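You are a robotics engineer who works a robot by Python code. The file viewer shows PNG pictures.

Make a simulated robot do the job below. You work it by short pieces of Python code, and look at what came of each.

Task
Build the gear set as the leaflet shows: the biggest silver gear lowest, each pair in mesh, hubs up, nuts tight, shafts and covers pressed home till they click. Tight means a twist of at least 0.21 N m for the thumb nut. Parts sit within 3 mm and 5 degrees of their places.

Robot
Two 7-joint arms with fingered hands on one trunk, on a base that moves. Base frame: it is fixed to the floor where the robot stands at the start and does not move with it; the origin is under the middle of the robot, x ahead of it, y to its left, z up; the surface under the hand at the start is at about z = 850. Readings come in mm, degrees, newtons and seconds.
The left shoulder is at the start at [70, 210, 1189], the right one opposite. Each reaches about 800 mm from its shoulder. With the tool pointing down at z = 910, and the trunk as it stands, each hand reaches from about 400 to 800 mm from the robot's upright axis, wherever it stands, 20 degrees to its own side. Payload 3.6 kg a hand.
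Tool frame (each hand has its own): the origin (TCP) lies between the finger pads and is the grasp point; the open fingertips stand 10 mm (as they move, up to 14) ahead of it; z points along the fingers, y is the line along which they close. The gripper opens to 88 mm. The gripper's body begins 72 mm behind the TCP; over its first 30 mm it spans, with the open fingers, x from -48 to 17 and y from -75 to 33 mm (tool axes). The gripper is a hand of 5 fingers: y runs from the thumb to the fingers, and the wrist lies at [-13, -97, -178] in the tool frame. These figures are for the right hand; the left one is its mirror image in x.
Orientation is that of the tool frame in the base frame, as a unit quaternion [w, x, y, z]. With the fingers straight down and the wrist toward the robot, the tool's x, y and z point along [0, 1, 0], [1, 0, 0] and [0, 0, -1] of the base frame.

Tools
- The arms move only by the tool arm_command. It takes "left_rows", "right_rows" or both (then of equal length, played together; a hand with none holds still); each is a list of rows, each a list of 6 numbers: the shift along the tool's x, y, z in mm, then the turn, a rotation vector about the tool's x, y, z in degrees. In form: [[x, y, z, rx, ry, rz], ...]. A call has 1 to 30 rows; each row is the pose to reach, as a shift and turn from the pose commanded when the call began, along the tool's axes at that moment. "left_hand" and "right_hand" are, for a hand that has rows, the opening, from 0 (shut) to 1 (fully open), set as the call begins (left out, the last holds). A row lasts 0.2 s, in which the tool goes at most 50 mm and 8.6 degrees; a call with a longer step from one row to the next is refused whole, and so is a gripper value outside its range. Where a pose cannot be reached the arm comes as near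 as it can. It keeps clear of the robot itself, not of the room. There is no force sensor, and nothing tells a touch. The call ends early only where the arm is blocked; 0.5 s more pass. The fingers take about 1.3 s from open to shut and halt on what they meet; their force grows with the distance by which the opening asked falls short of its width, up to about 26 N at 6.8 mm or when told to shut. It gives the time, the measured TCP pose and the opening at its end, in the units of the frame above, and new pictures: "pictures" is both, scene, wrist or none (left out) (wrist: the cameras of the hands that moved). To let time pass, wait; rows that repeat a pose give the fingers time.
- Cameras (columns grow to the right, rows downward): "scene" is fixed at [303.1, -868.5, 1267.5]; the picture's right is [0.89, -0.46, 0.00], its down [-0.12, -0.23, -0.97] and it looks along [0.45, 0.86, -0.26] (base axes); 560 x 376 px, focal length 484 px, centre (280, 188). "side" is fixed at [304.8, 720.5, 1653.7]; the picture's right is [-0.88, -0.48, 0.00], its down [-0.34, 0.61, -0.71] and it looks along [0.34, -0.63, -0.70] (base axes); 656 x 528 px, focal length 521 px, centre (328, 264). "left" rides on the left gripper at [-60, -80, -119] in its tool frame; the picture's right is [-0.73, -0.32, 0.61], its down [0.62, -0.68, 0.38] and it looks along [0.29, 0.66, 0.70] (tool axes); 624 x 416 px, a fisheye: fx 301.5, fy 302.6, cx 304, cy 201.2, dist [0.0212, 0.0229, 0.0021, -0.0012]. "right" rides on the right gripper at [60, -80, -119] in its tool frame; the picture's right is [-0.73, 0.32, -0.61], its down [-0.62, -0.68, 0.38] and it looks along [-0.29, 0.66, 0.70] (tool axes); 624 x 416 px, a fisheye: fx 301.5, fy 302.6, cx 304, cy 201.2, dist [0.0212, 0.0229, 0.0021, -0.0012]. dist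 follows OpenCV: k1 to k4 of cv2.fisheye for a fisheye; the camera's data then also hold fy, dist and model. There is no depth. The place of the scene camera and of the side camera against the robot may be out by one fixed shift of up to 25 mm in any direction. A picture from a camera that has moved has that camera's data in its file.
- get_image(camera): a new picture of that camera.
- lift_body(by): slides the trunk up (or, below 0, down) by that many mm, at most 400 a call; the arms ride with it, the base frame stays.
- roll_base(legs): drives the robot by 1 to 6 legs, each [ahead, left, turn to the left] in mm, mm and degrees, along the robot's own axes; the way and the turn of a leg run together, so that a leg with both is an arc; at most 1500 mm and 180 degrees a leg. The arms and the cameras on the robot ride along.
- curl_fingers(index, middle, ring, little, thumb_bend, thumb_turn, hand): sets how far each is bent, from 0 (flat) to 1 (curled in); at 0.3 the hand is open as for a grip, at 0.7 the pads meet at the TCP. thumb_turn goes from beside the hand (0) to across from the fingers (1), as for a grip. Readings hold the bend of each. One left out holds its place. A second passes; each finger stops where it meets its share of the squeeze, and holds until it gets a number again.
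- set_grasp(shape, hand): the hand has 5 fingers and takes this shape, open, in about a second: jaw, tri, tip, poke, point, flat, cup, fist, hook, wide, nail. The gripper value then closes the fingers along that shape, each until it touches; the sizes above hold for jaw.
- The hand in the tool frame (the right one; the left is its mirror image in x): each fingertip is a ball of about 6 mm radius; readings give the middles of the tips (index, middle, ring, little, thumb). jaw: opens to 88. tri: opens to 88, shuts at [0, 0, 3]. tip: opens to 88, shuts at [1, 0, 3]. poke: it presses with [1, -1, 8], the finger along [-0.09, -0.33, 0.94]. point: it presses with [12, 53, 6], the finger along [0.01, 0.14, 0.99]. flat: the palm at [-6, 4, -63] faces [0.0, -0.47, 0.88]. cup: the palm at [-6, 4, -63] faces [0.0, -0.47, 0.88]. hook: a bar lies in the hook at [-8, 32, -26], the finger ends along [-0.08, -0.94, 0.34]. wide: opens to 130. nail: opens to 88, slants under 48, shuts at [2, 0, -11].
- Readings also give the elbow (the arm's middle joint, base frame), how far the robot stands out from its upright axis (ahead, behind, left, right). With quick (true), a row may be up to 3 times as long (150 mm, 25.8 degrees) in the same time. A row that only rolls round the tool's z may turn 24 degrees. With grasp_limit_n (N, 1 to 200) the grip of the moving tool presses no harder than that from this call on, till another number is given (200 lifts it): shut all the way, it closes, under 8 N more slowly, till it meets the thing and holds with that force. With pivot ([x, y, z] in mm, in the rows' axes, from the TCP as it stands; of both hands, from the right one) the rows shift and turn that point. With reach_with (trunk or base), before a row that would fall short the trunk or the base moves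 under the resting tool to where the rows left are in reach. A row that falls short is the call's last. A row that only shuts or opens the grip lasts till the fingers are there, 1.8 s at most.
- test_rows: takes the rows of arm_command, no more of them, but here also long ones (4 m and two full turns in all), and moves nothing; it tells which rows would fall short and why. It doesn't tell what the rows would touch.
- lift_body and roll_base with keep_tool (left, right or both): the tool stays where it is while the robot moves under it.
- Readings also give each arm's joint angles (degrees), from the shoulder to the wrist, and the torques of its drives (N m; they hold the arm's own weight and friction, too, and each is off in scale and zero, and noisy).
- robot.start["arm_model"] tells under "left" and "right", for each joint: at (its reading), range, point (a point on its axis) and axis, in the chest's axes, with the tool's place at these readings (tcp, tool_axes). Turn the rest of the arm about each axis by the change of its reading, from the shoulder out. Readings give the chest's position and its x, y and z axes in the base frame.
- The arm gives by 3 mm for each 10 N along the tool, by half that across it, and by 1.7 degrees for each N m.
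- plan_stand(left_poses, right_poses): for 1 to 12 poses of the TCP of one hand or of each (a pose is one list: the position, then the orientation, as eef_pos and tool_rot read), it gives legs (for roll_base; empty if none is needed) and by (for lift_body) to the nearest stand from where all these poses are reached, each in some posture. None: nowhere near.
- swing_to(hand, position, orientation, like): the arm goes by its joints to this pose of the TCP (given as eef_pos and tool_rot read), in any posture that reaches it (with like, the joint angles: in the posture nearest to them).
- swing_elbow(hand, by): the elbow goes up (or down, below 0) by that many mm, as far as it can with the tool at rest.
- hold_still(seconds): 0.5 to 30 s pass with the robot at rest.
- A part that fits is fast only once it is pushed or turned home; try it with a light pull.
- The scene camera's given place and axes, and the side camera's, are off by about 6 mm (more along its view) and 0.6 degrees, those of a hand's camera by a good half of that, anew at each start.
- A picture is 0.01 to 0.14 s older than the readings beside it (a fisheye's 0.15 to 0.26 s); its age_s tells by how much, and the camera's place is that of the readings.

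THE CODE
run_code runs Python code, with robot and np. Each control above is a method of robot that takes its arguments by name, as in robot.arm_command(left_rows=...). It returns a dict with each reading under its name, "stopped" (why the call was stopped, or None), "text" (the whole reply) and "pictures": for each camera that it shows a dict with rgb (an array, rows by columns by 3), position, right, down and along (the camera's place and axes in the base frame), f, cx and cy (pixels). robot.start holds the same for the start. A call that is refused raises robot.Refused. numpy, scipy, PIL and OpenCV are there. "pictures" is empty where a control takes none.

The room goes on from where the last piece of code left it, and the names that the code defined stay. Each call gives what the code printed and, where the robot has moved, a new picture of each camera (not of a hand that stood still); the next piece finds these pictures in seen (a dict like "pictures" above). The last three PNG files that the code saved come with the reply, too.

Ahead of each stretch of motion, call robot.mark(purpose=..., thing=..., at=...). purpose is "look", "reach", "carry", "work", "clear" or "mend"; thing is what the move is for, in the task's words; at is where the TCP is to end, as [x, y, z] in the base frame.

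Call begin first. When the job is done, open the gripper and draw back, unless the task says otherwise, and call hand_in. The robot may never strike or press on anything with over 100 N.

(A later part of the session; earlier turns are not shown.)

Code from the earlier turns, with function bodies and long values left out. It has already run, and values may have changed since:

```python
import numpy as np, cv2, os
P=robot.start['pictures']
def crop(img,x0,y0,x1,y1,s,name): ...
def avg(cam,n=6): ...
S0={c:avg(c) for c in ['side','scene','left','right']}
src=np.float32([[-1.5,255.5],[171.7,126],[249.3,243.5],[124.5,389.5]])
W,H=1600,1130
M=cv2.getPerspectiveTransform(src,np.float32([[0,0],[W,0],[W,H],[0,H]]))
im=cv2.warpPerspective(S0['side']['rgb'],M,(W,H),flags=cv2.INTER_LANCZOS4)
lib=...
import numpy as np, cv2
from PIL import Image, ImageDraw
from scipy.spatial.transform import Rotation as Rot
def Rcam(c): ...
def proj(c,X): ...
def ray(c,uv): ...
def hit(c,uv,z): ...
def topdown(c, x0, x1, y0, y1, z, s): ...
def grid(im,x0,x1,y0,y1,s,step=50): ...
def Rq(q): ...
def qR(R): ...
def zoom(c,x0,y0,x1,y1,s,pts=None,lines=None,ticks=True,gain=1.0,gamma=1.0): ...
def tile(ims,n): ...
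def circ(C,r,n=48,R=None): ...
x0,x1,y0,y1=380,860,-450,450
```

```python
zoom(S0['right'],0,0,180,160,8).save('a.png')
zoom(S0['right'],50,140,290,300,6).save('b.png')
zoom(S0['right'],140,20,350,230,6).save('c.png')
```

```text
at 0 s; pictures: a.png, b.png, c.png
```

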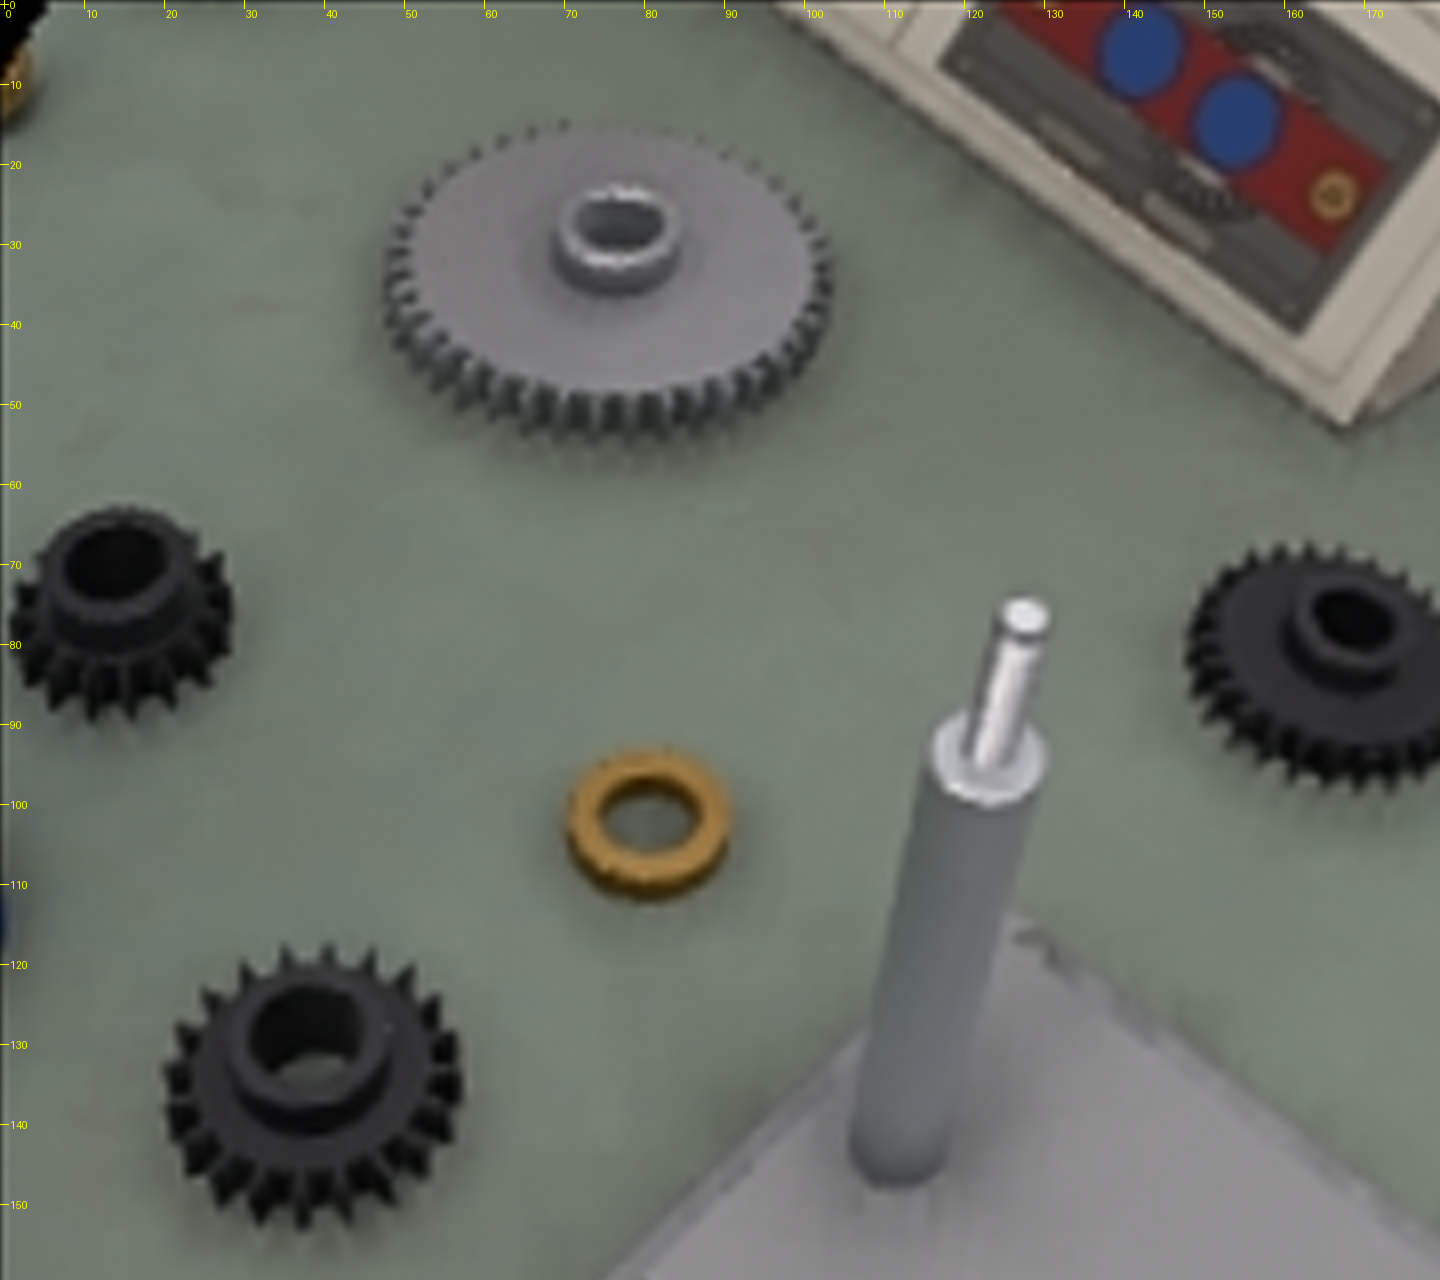

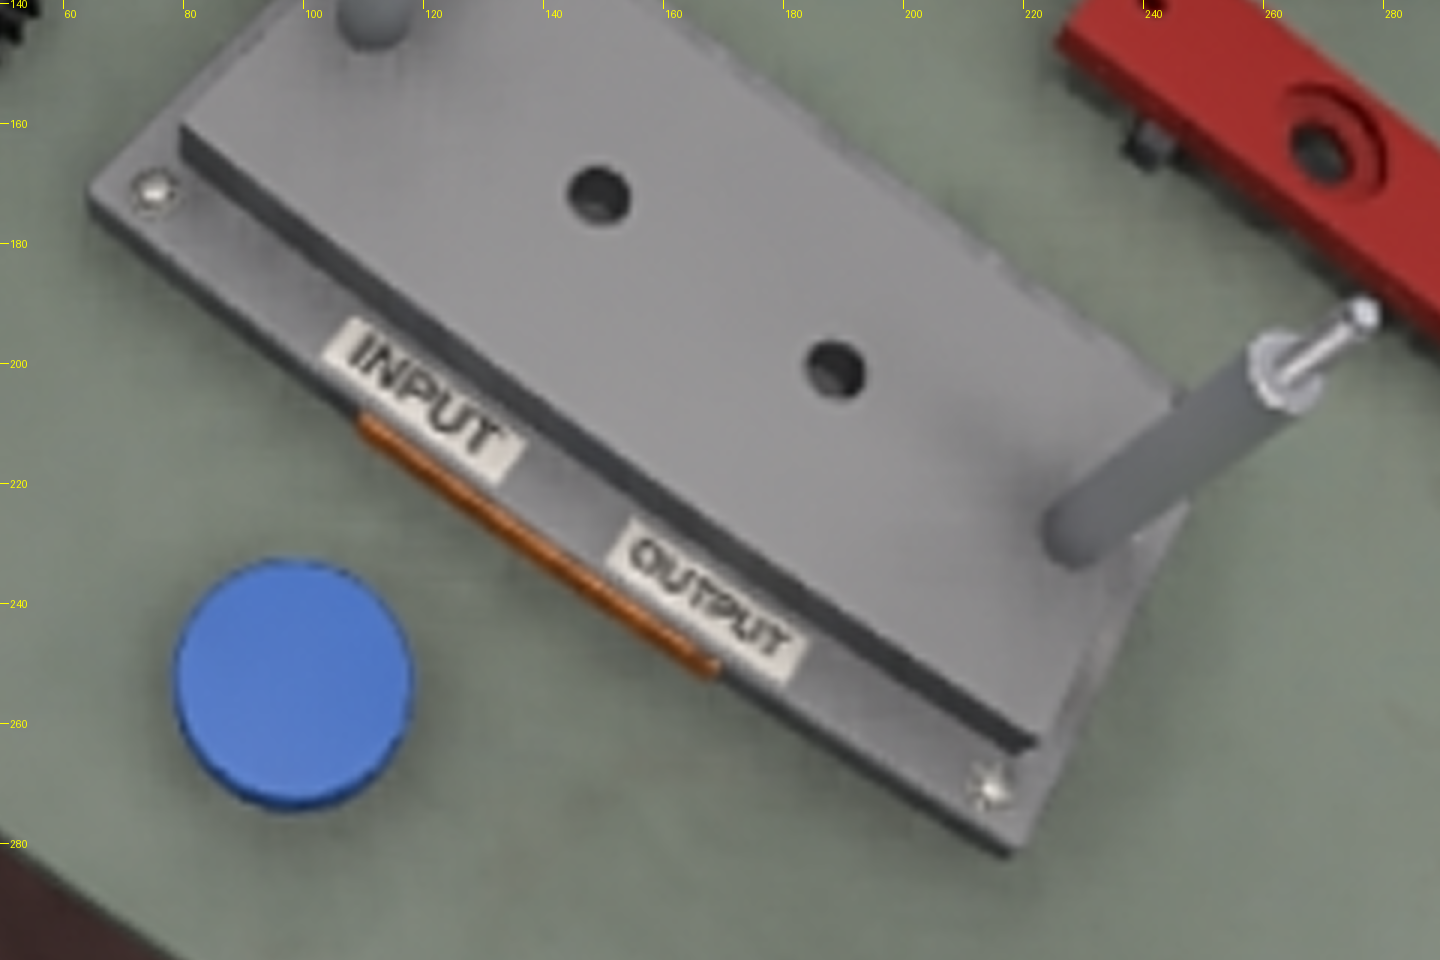

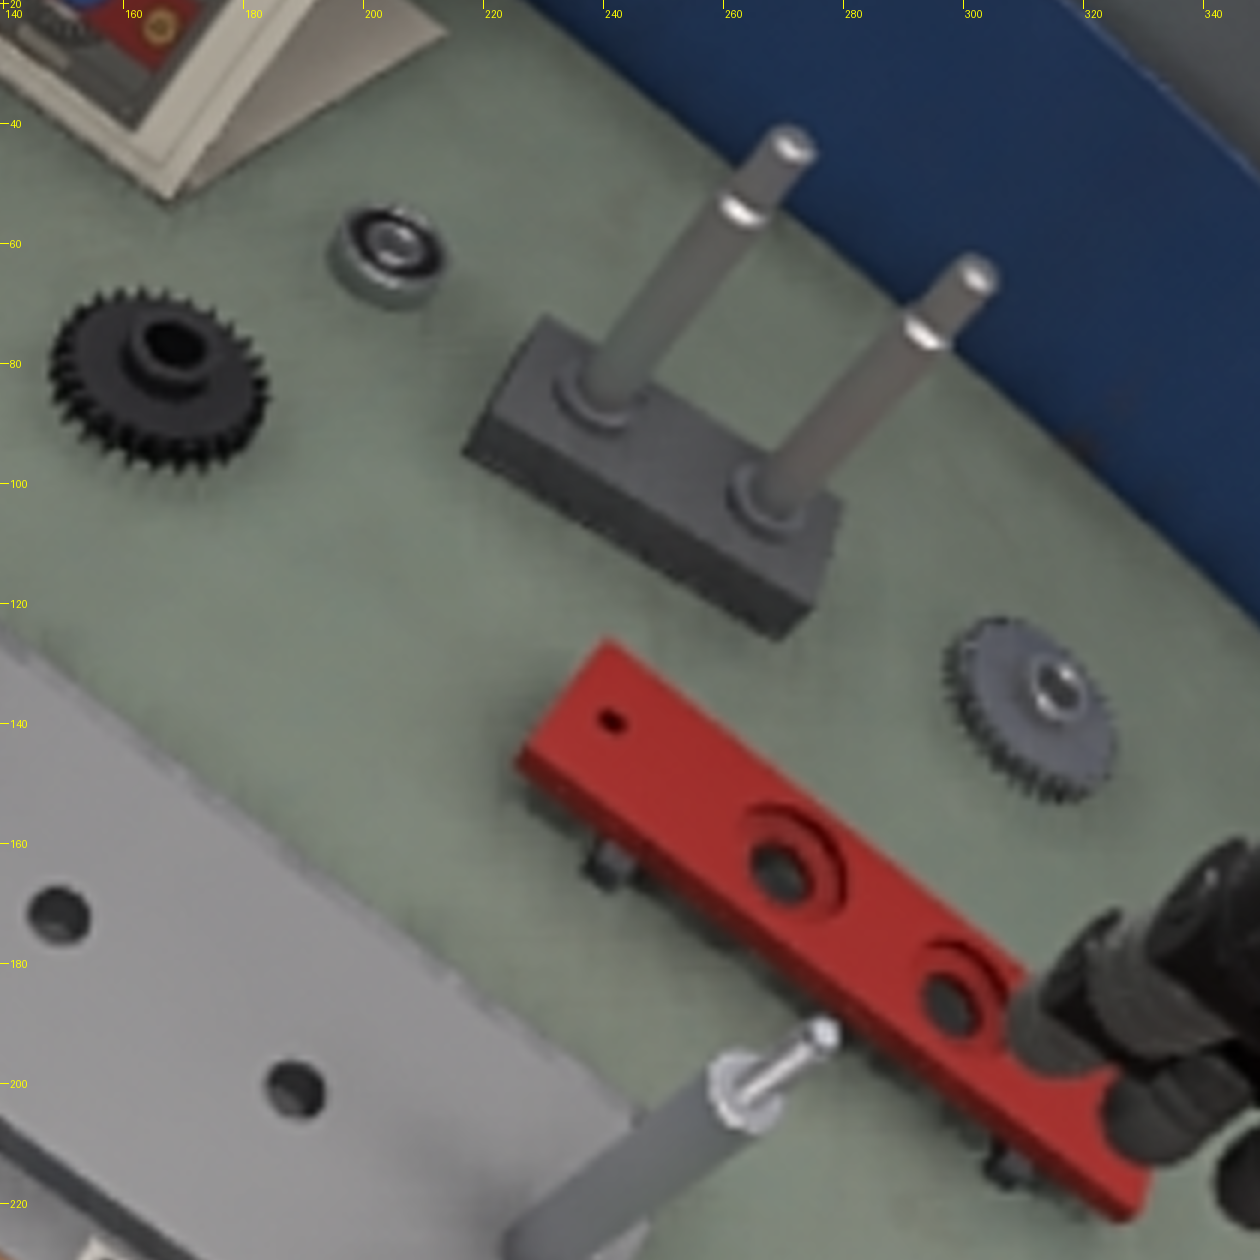

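```python
zoom(S0['left'],400,0,600,210,6).save('a.png')
zoom(S0['left'],280,160,510,310,6).save('b.png')
zoom(S0['left'],330,0,530,140,7).save('c.png')
```

```text
at 0 s; pictures: a.png, b.png, c.png
```

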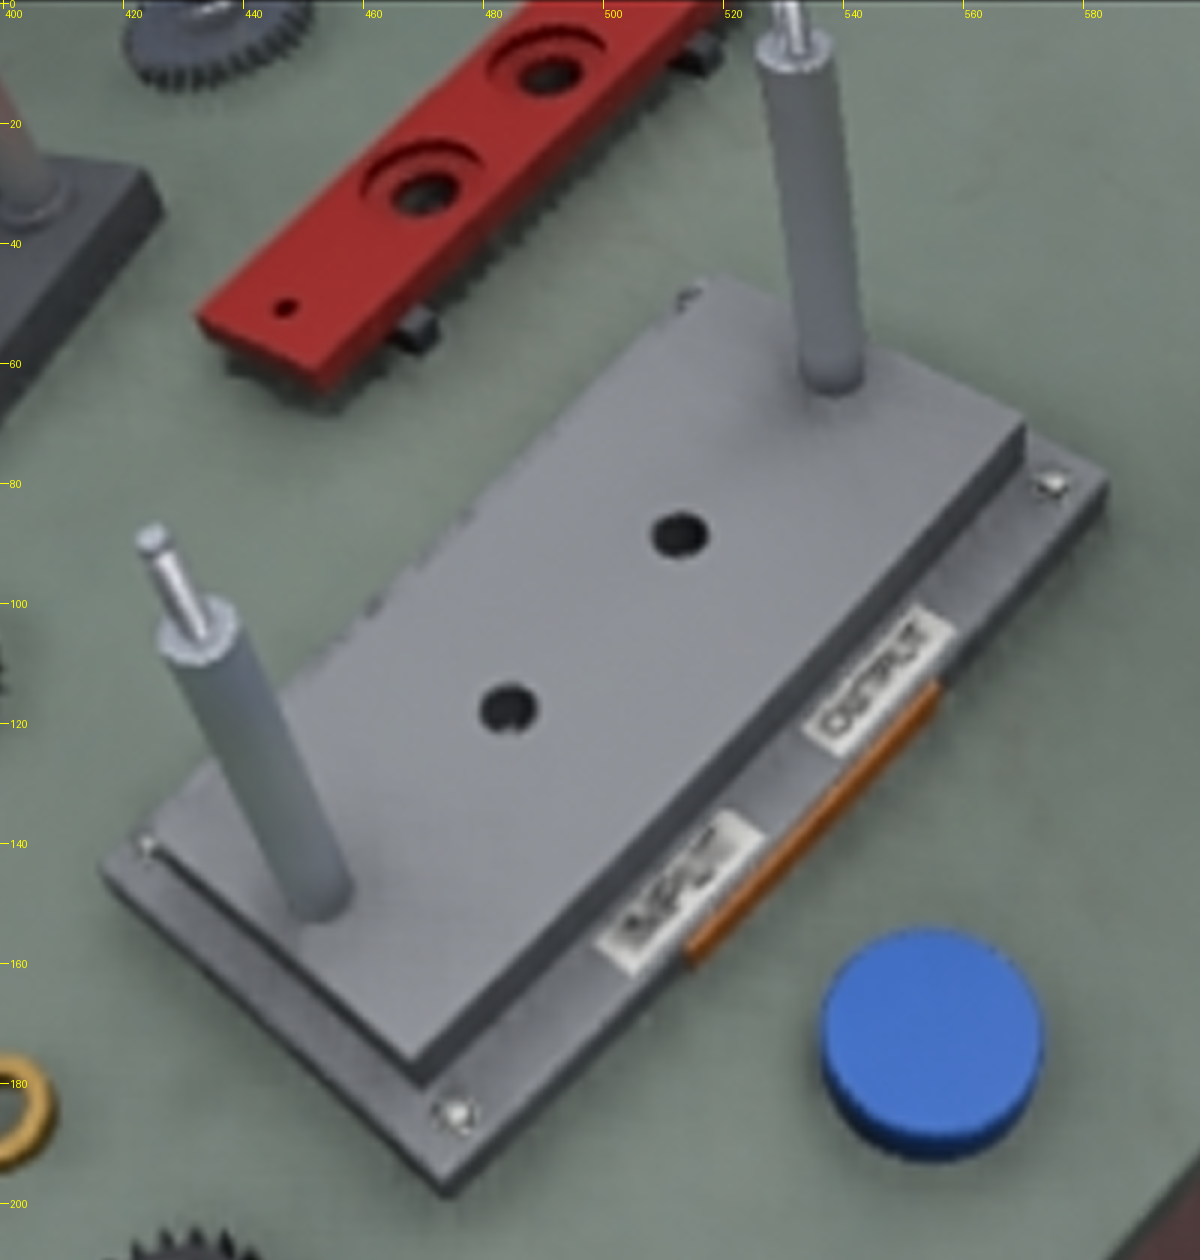

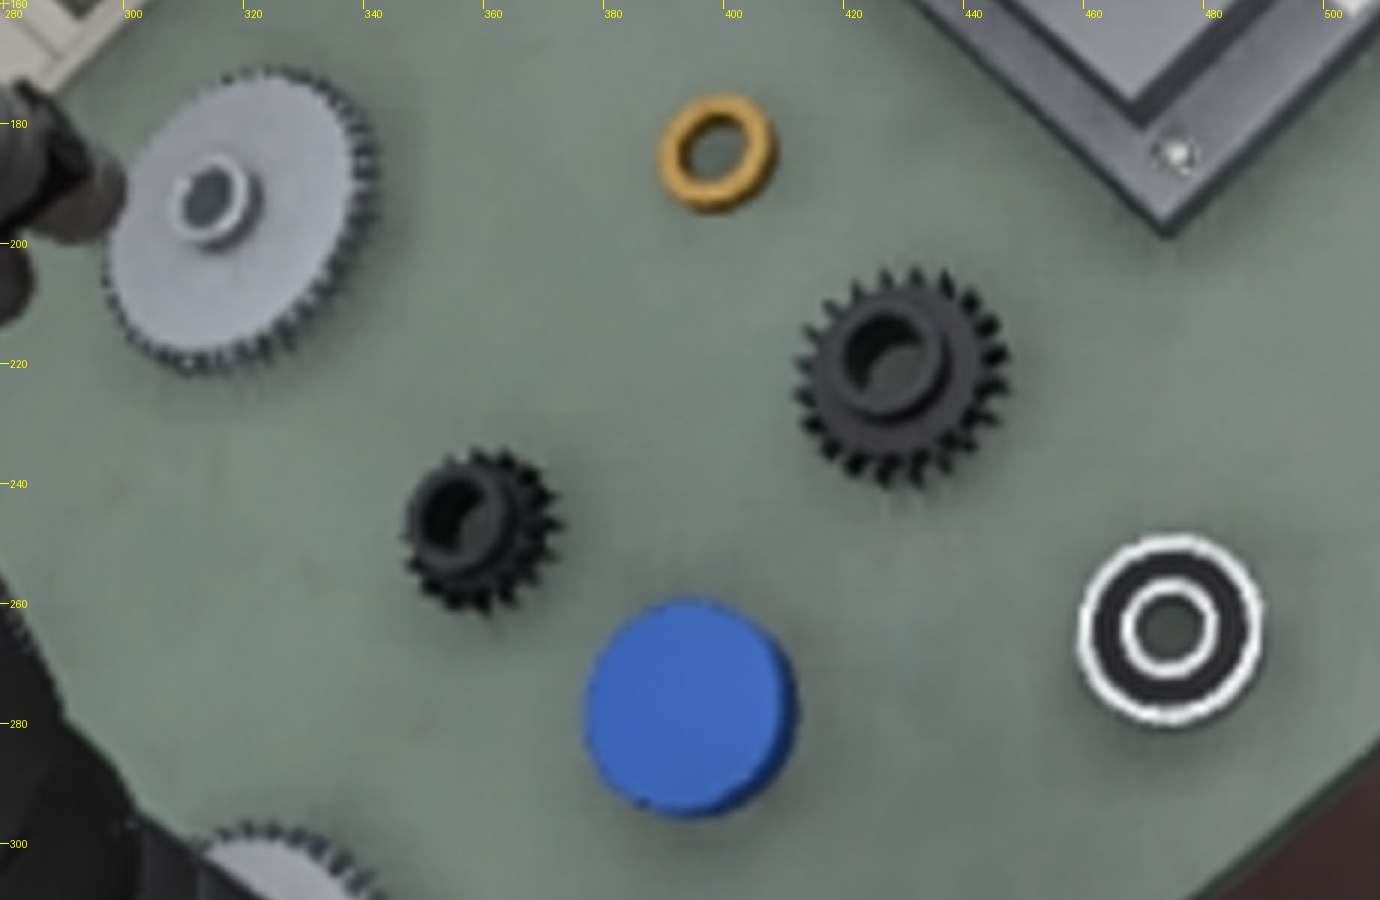

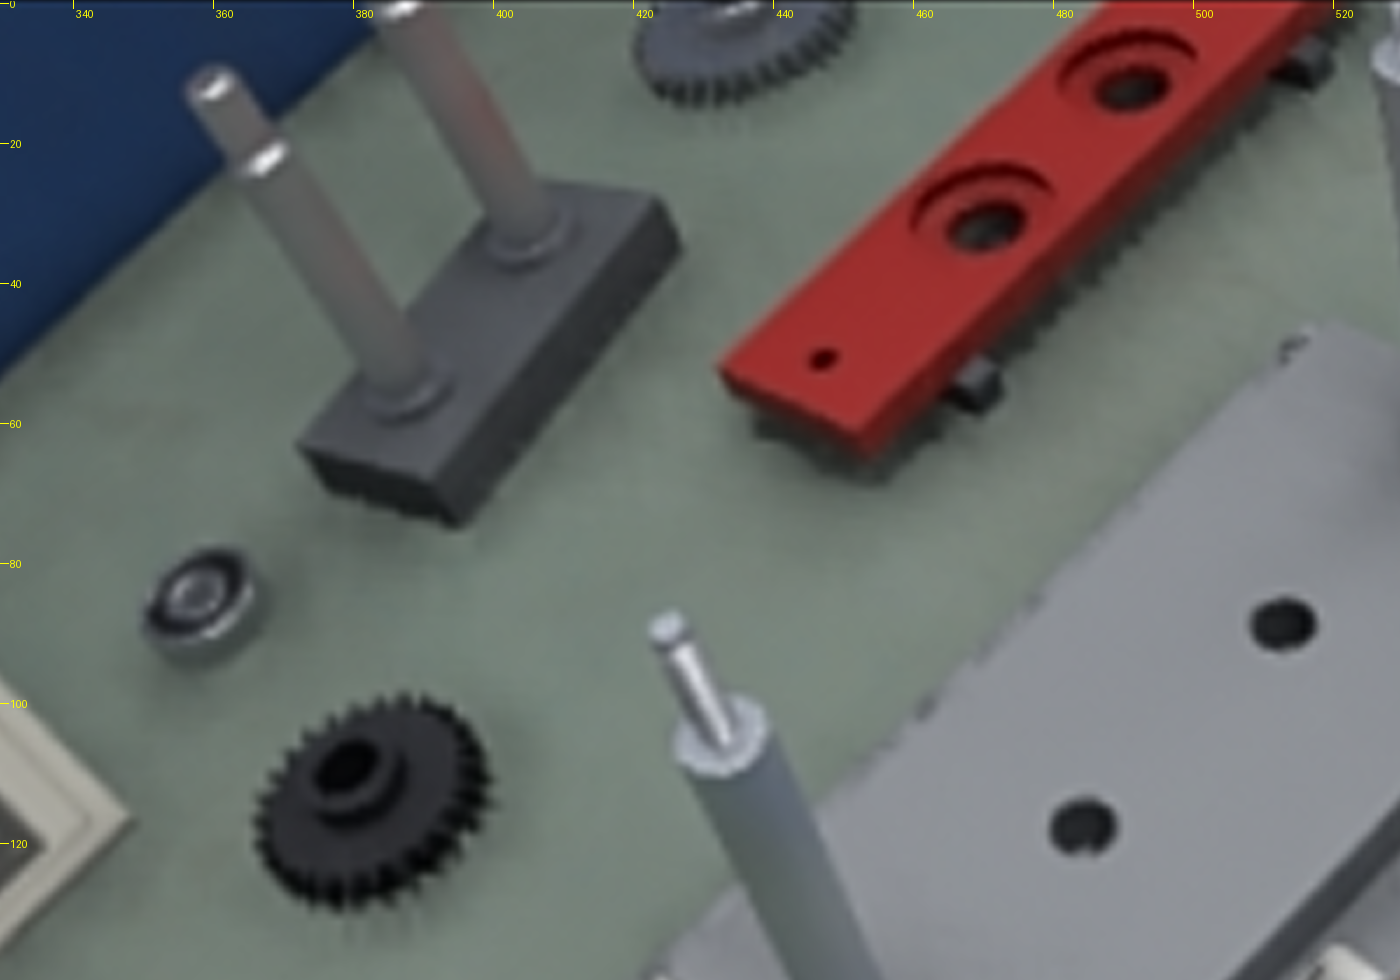

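```python
zoom(S0['side'],230,125,450,285,6).save('a.png')
zoom(S0['side'],220,260,440,350,6).save('b.png')
zoom(S0['side'],150,335,370,485,6).save('c.png')
```

```text
at 0 s; pictures: a.png, b.png, c.png
```

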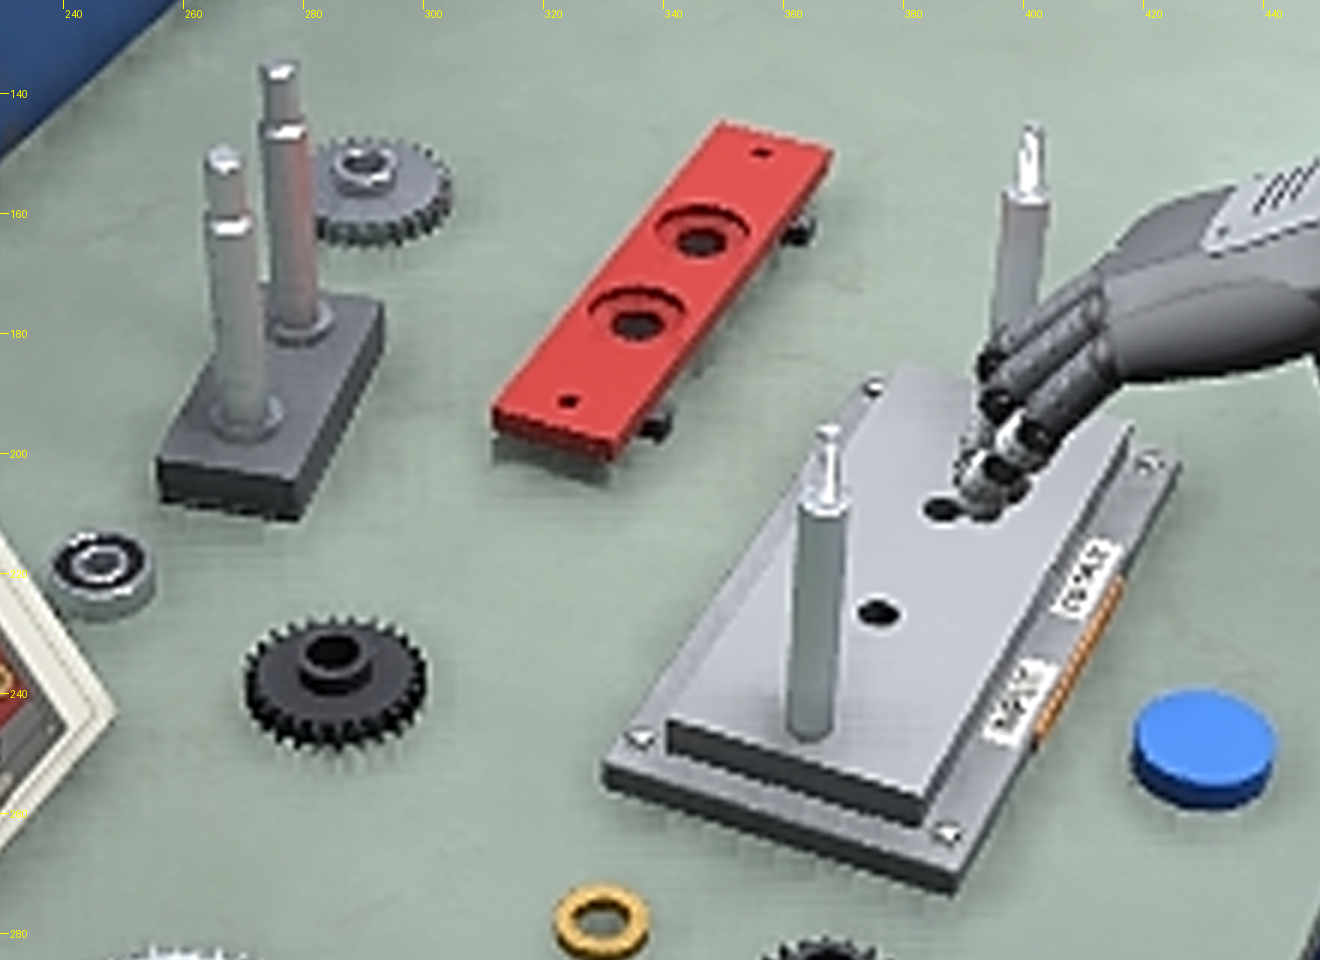

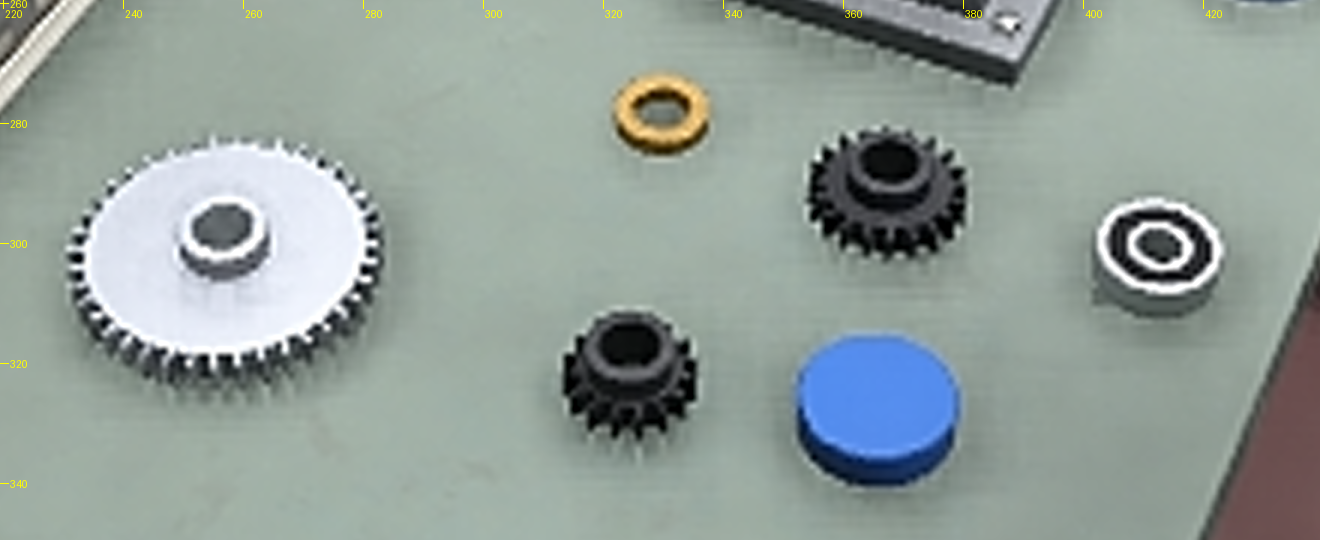

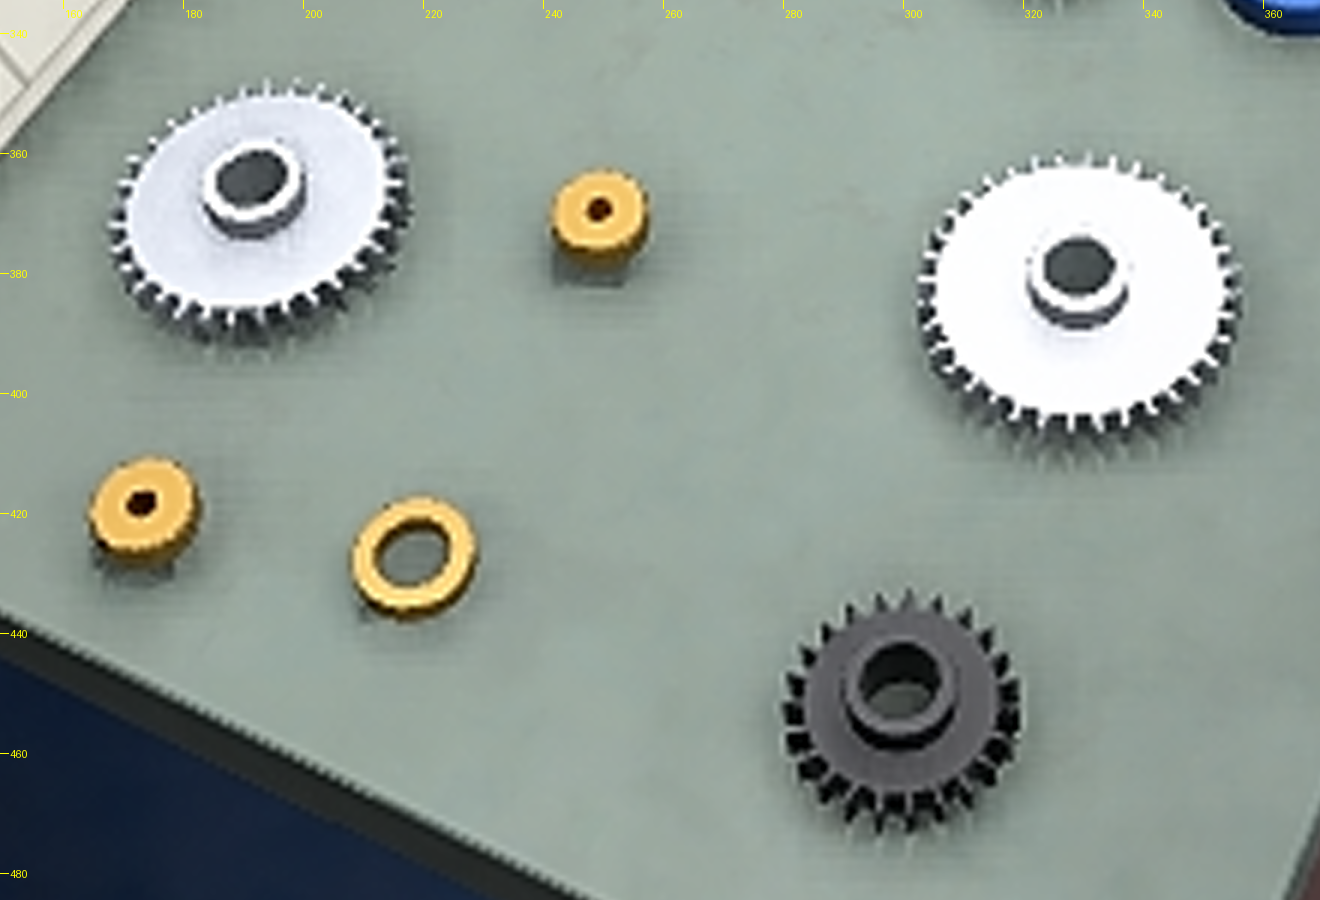

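```python
zoom(S0['scene'],110,180,290,320,8).save('a.png')
zoom(S0['scene'],190,200,370,345,8).save('b.png')
zoom(S0['scene'],325,175,505,340,8).save('c.png')
```

```text
at 0 s; pictures: a.png, b.png, c.png
```

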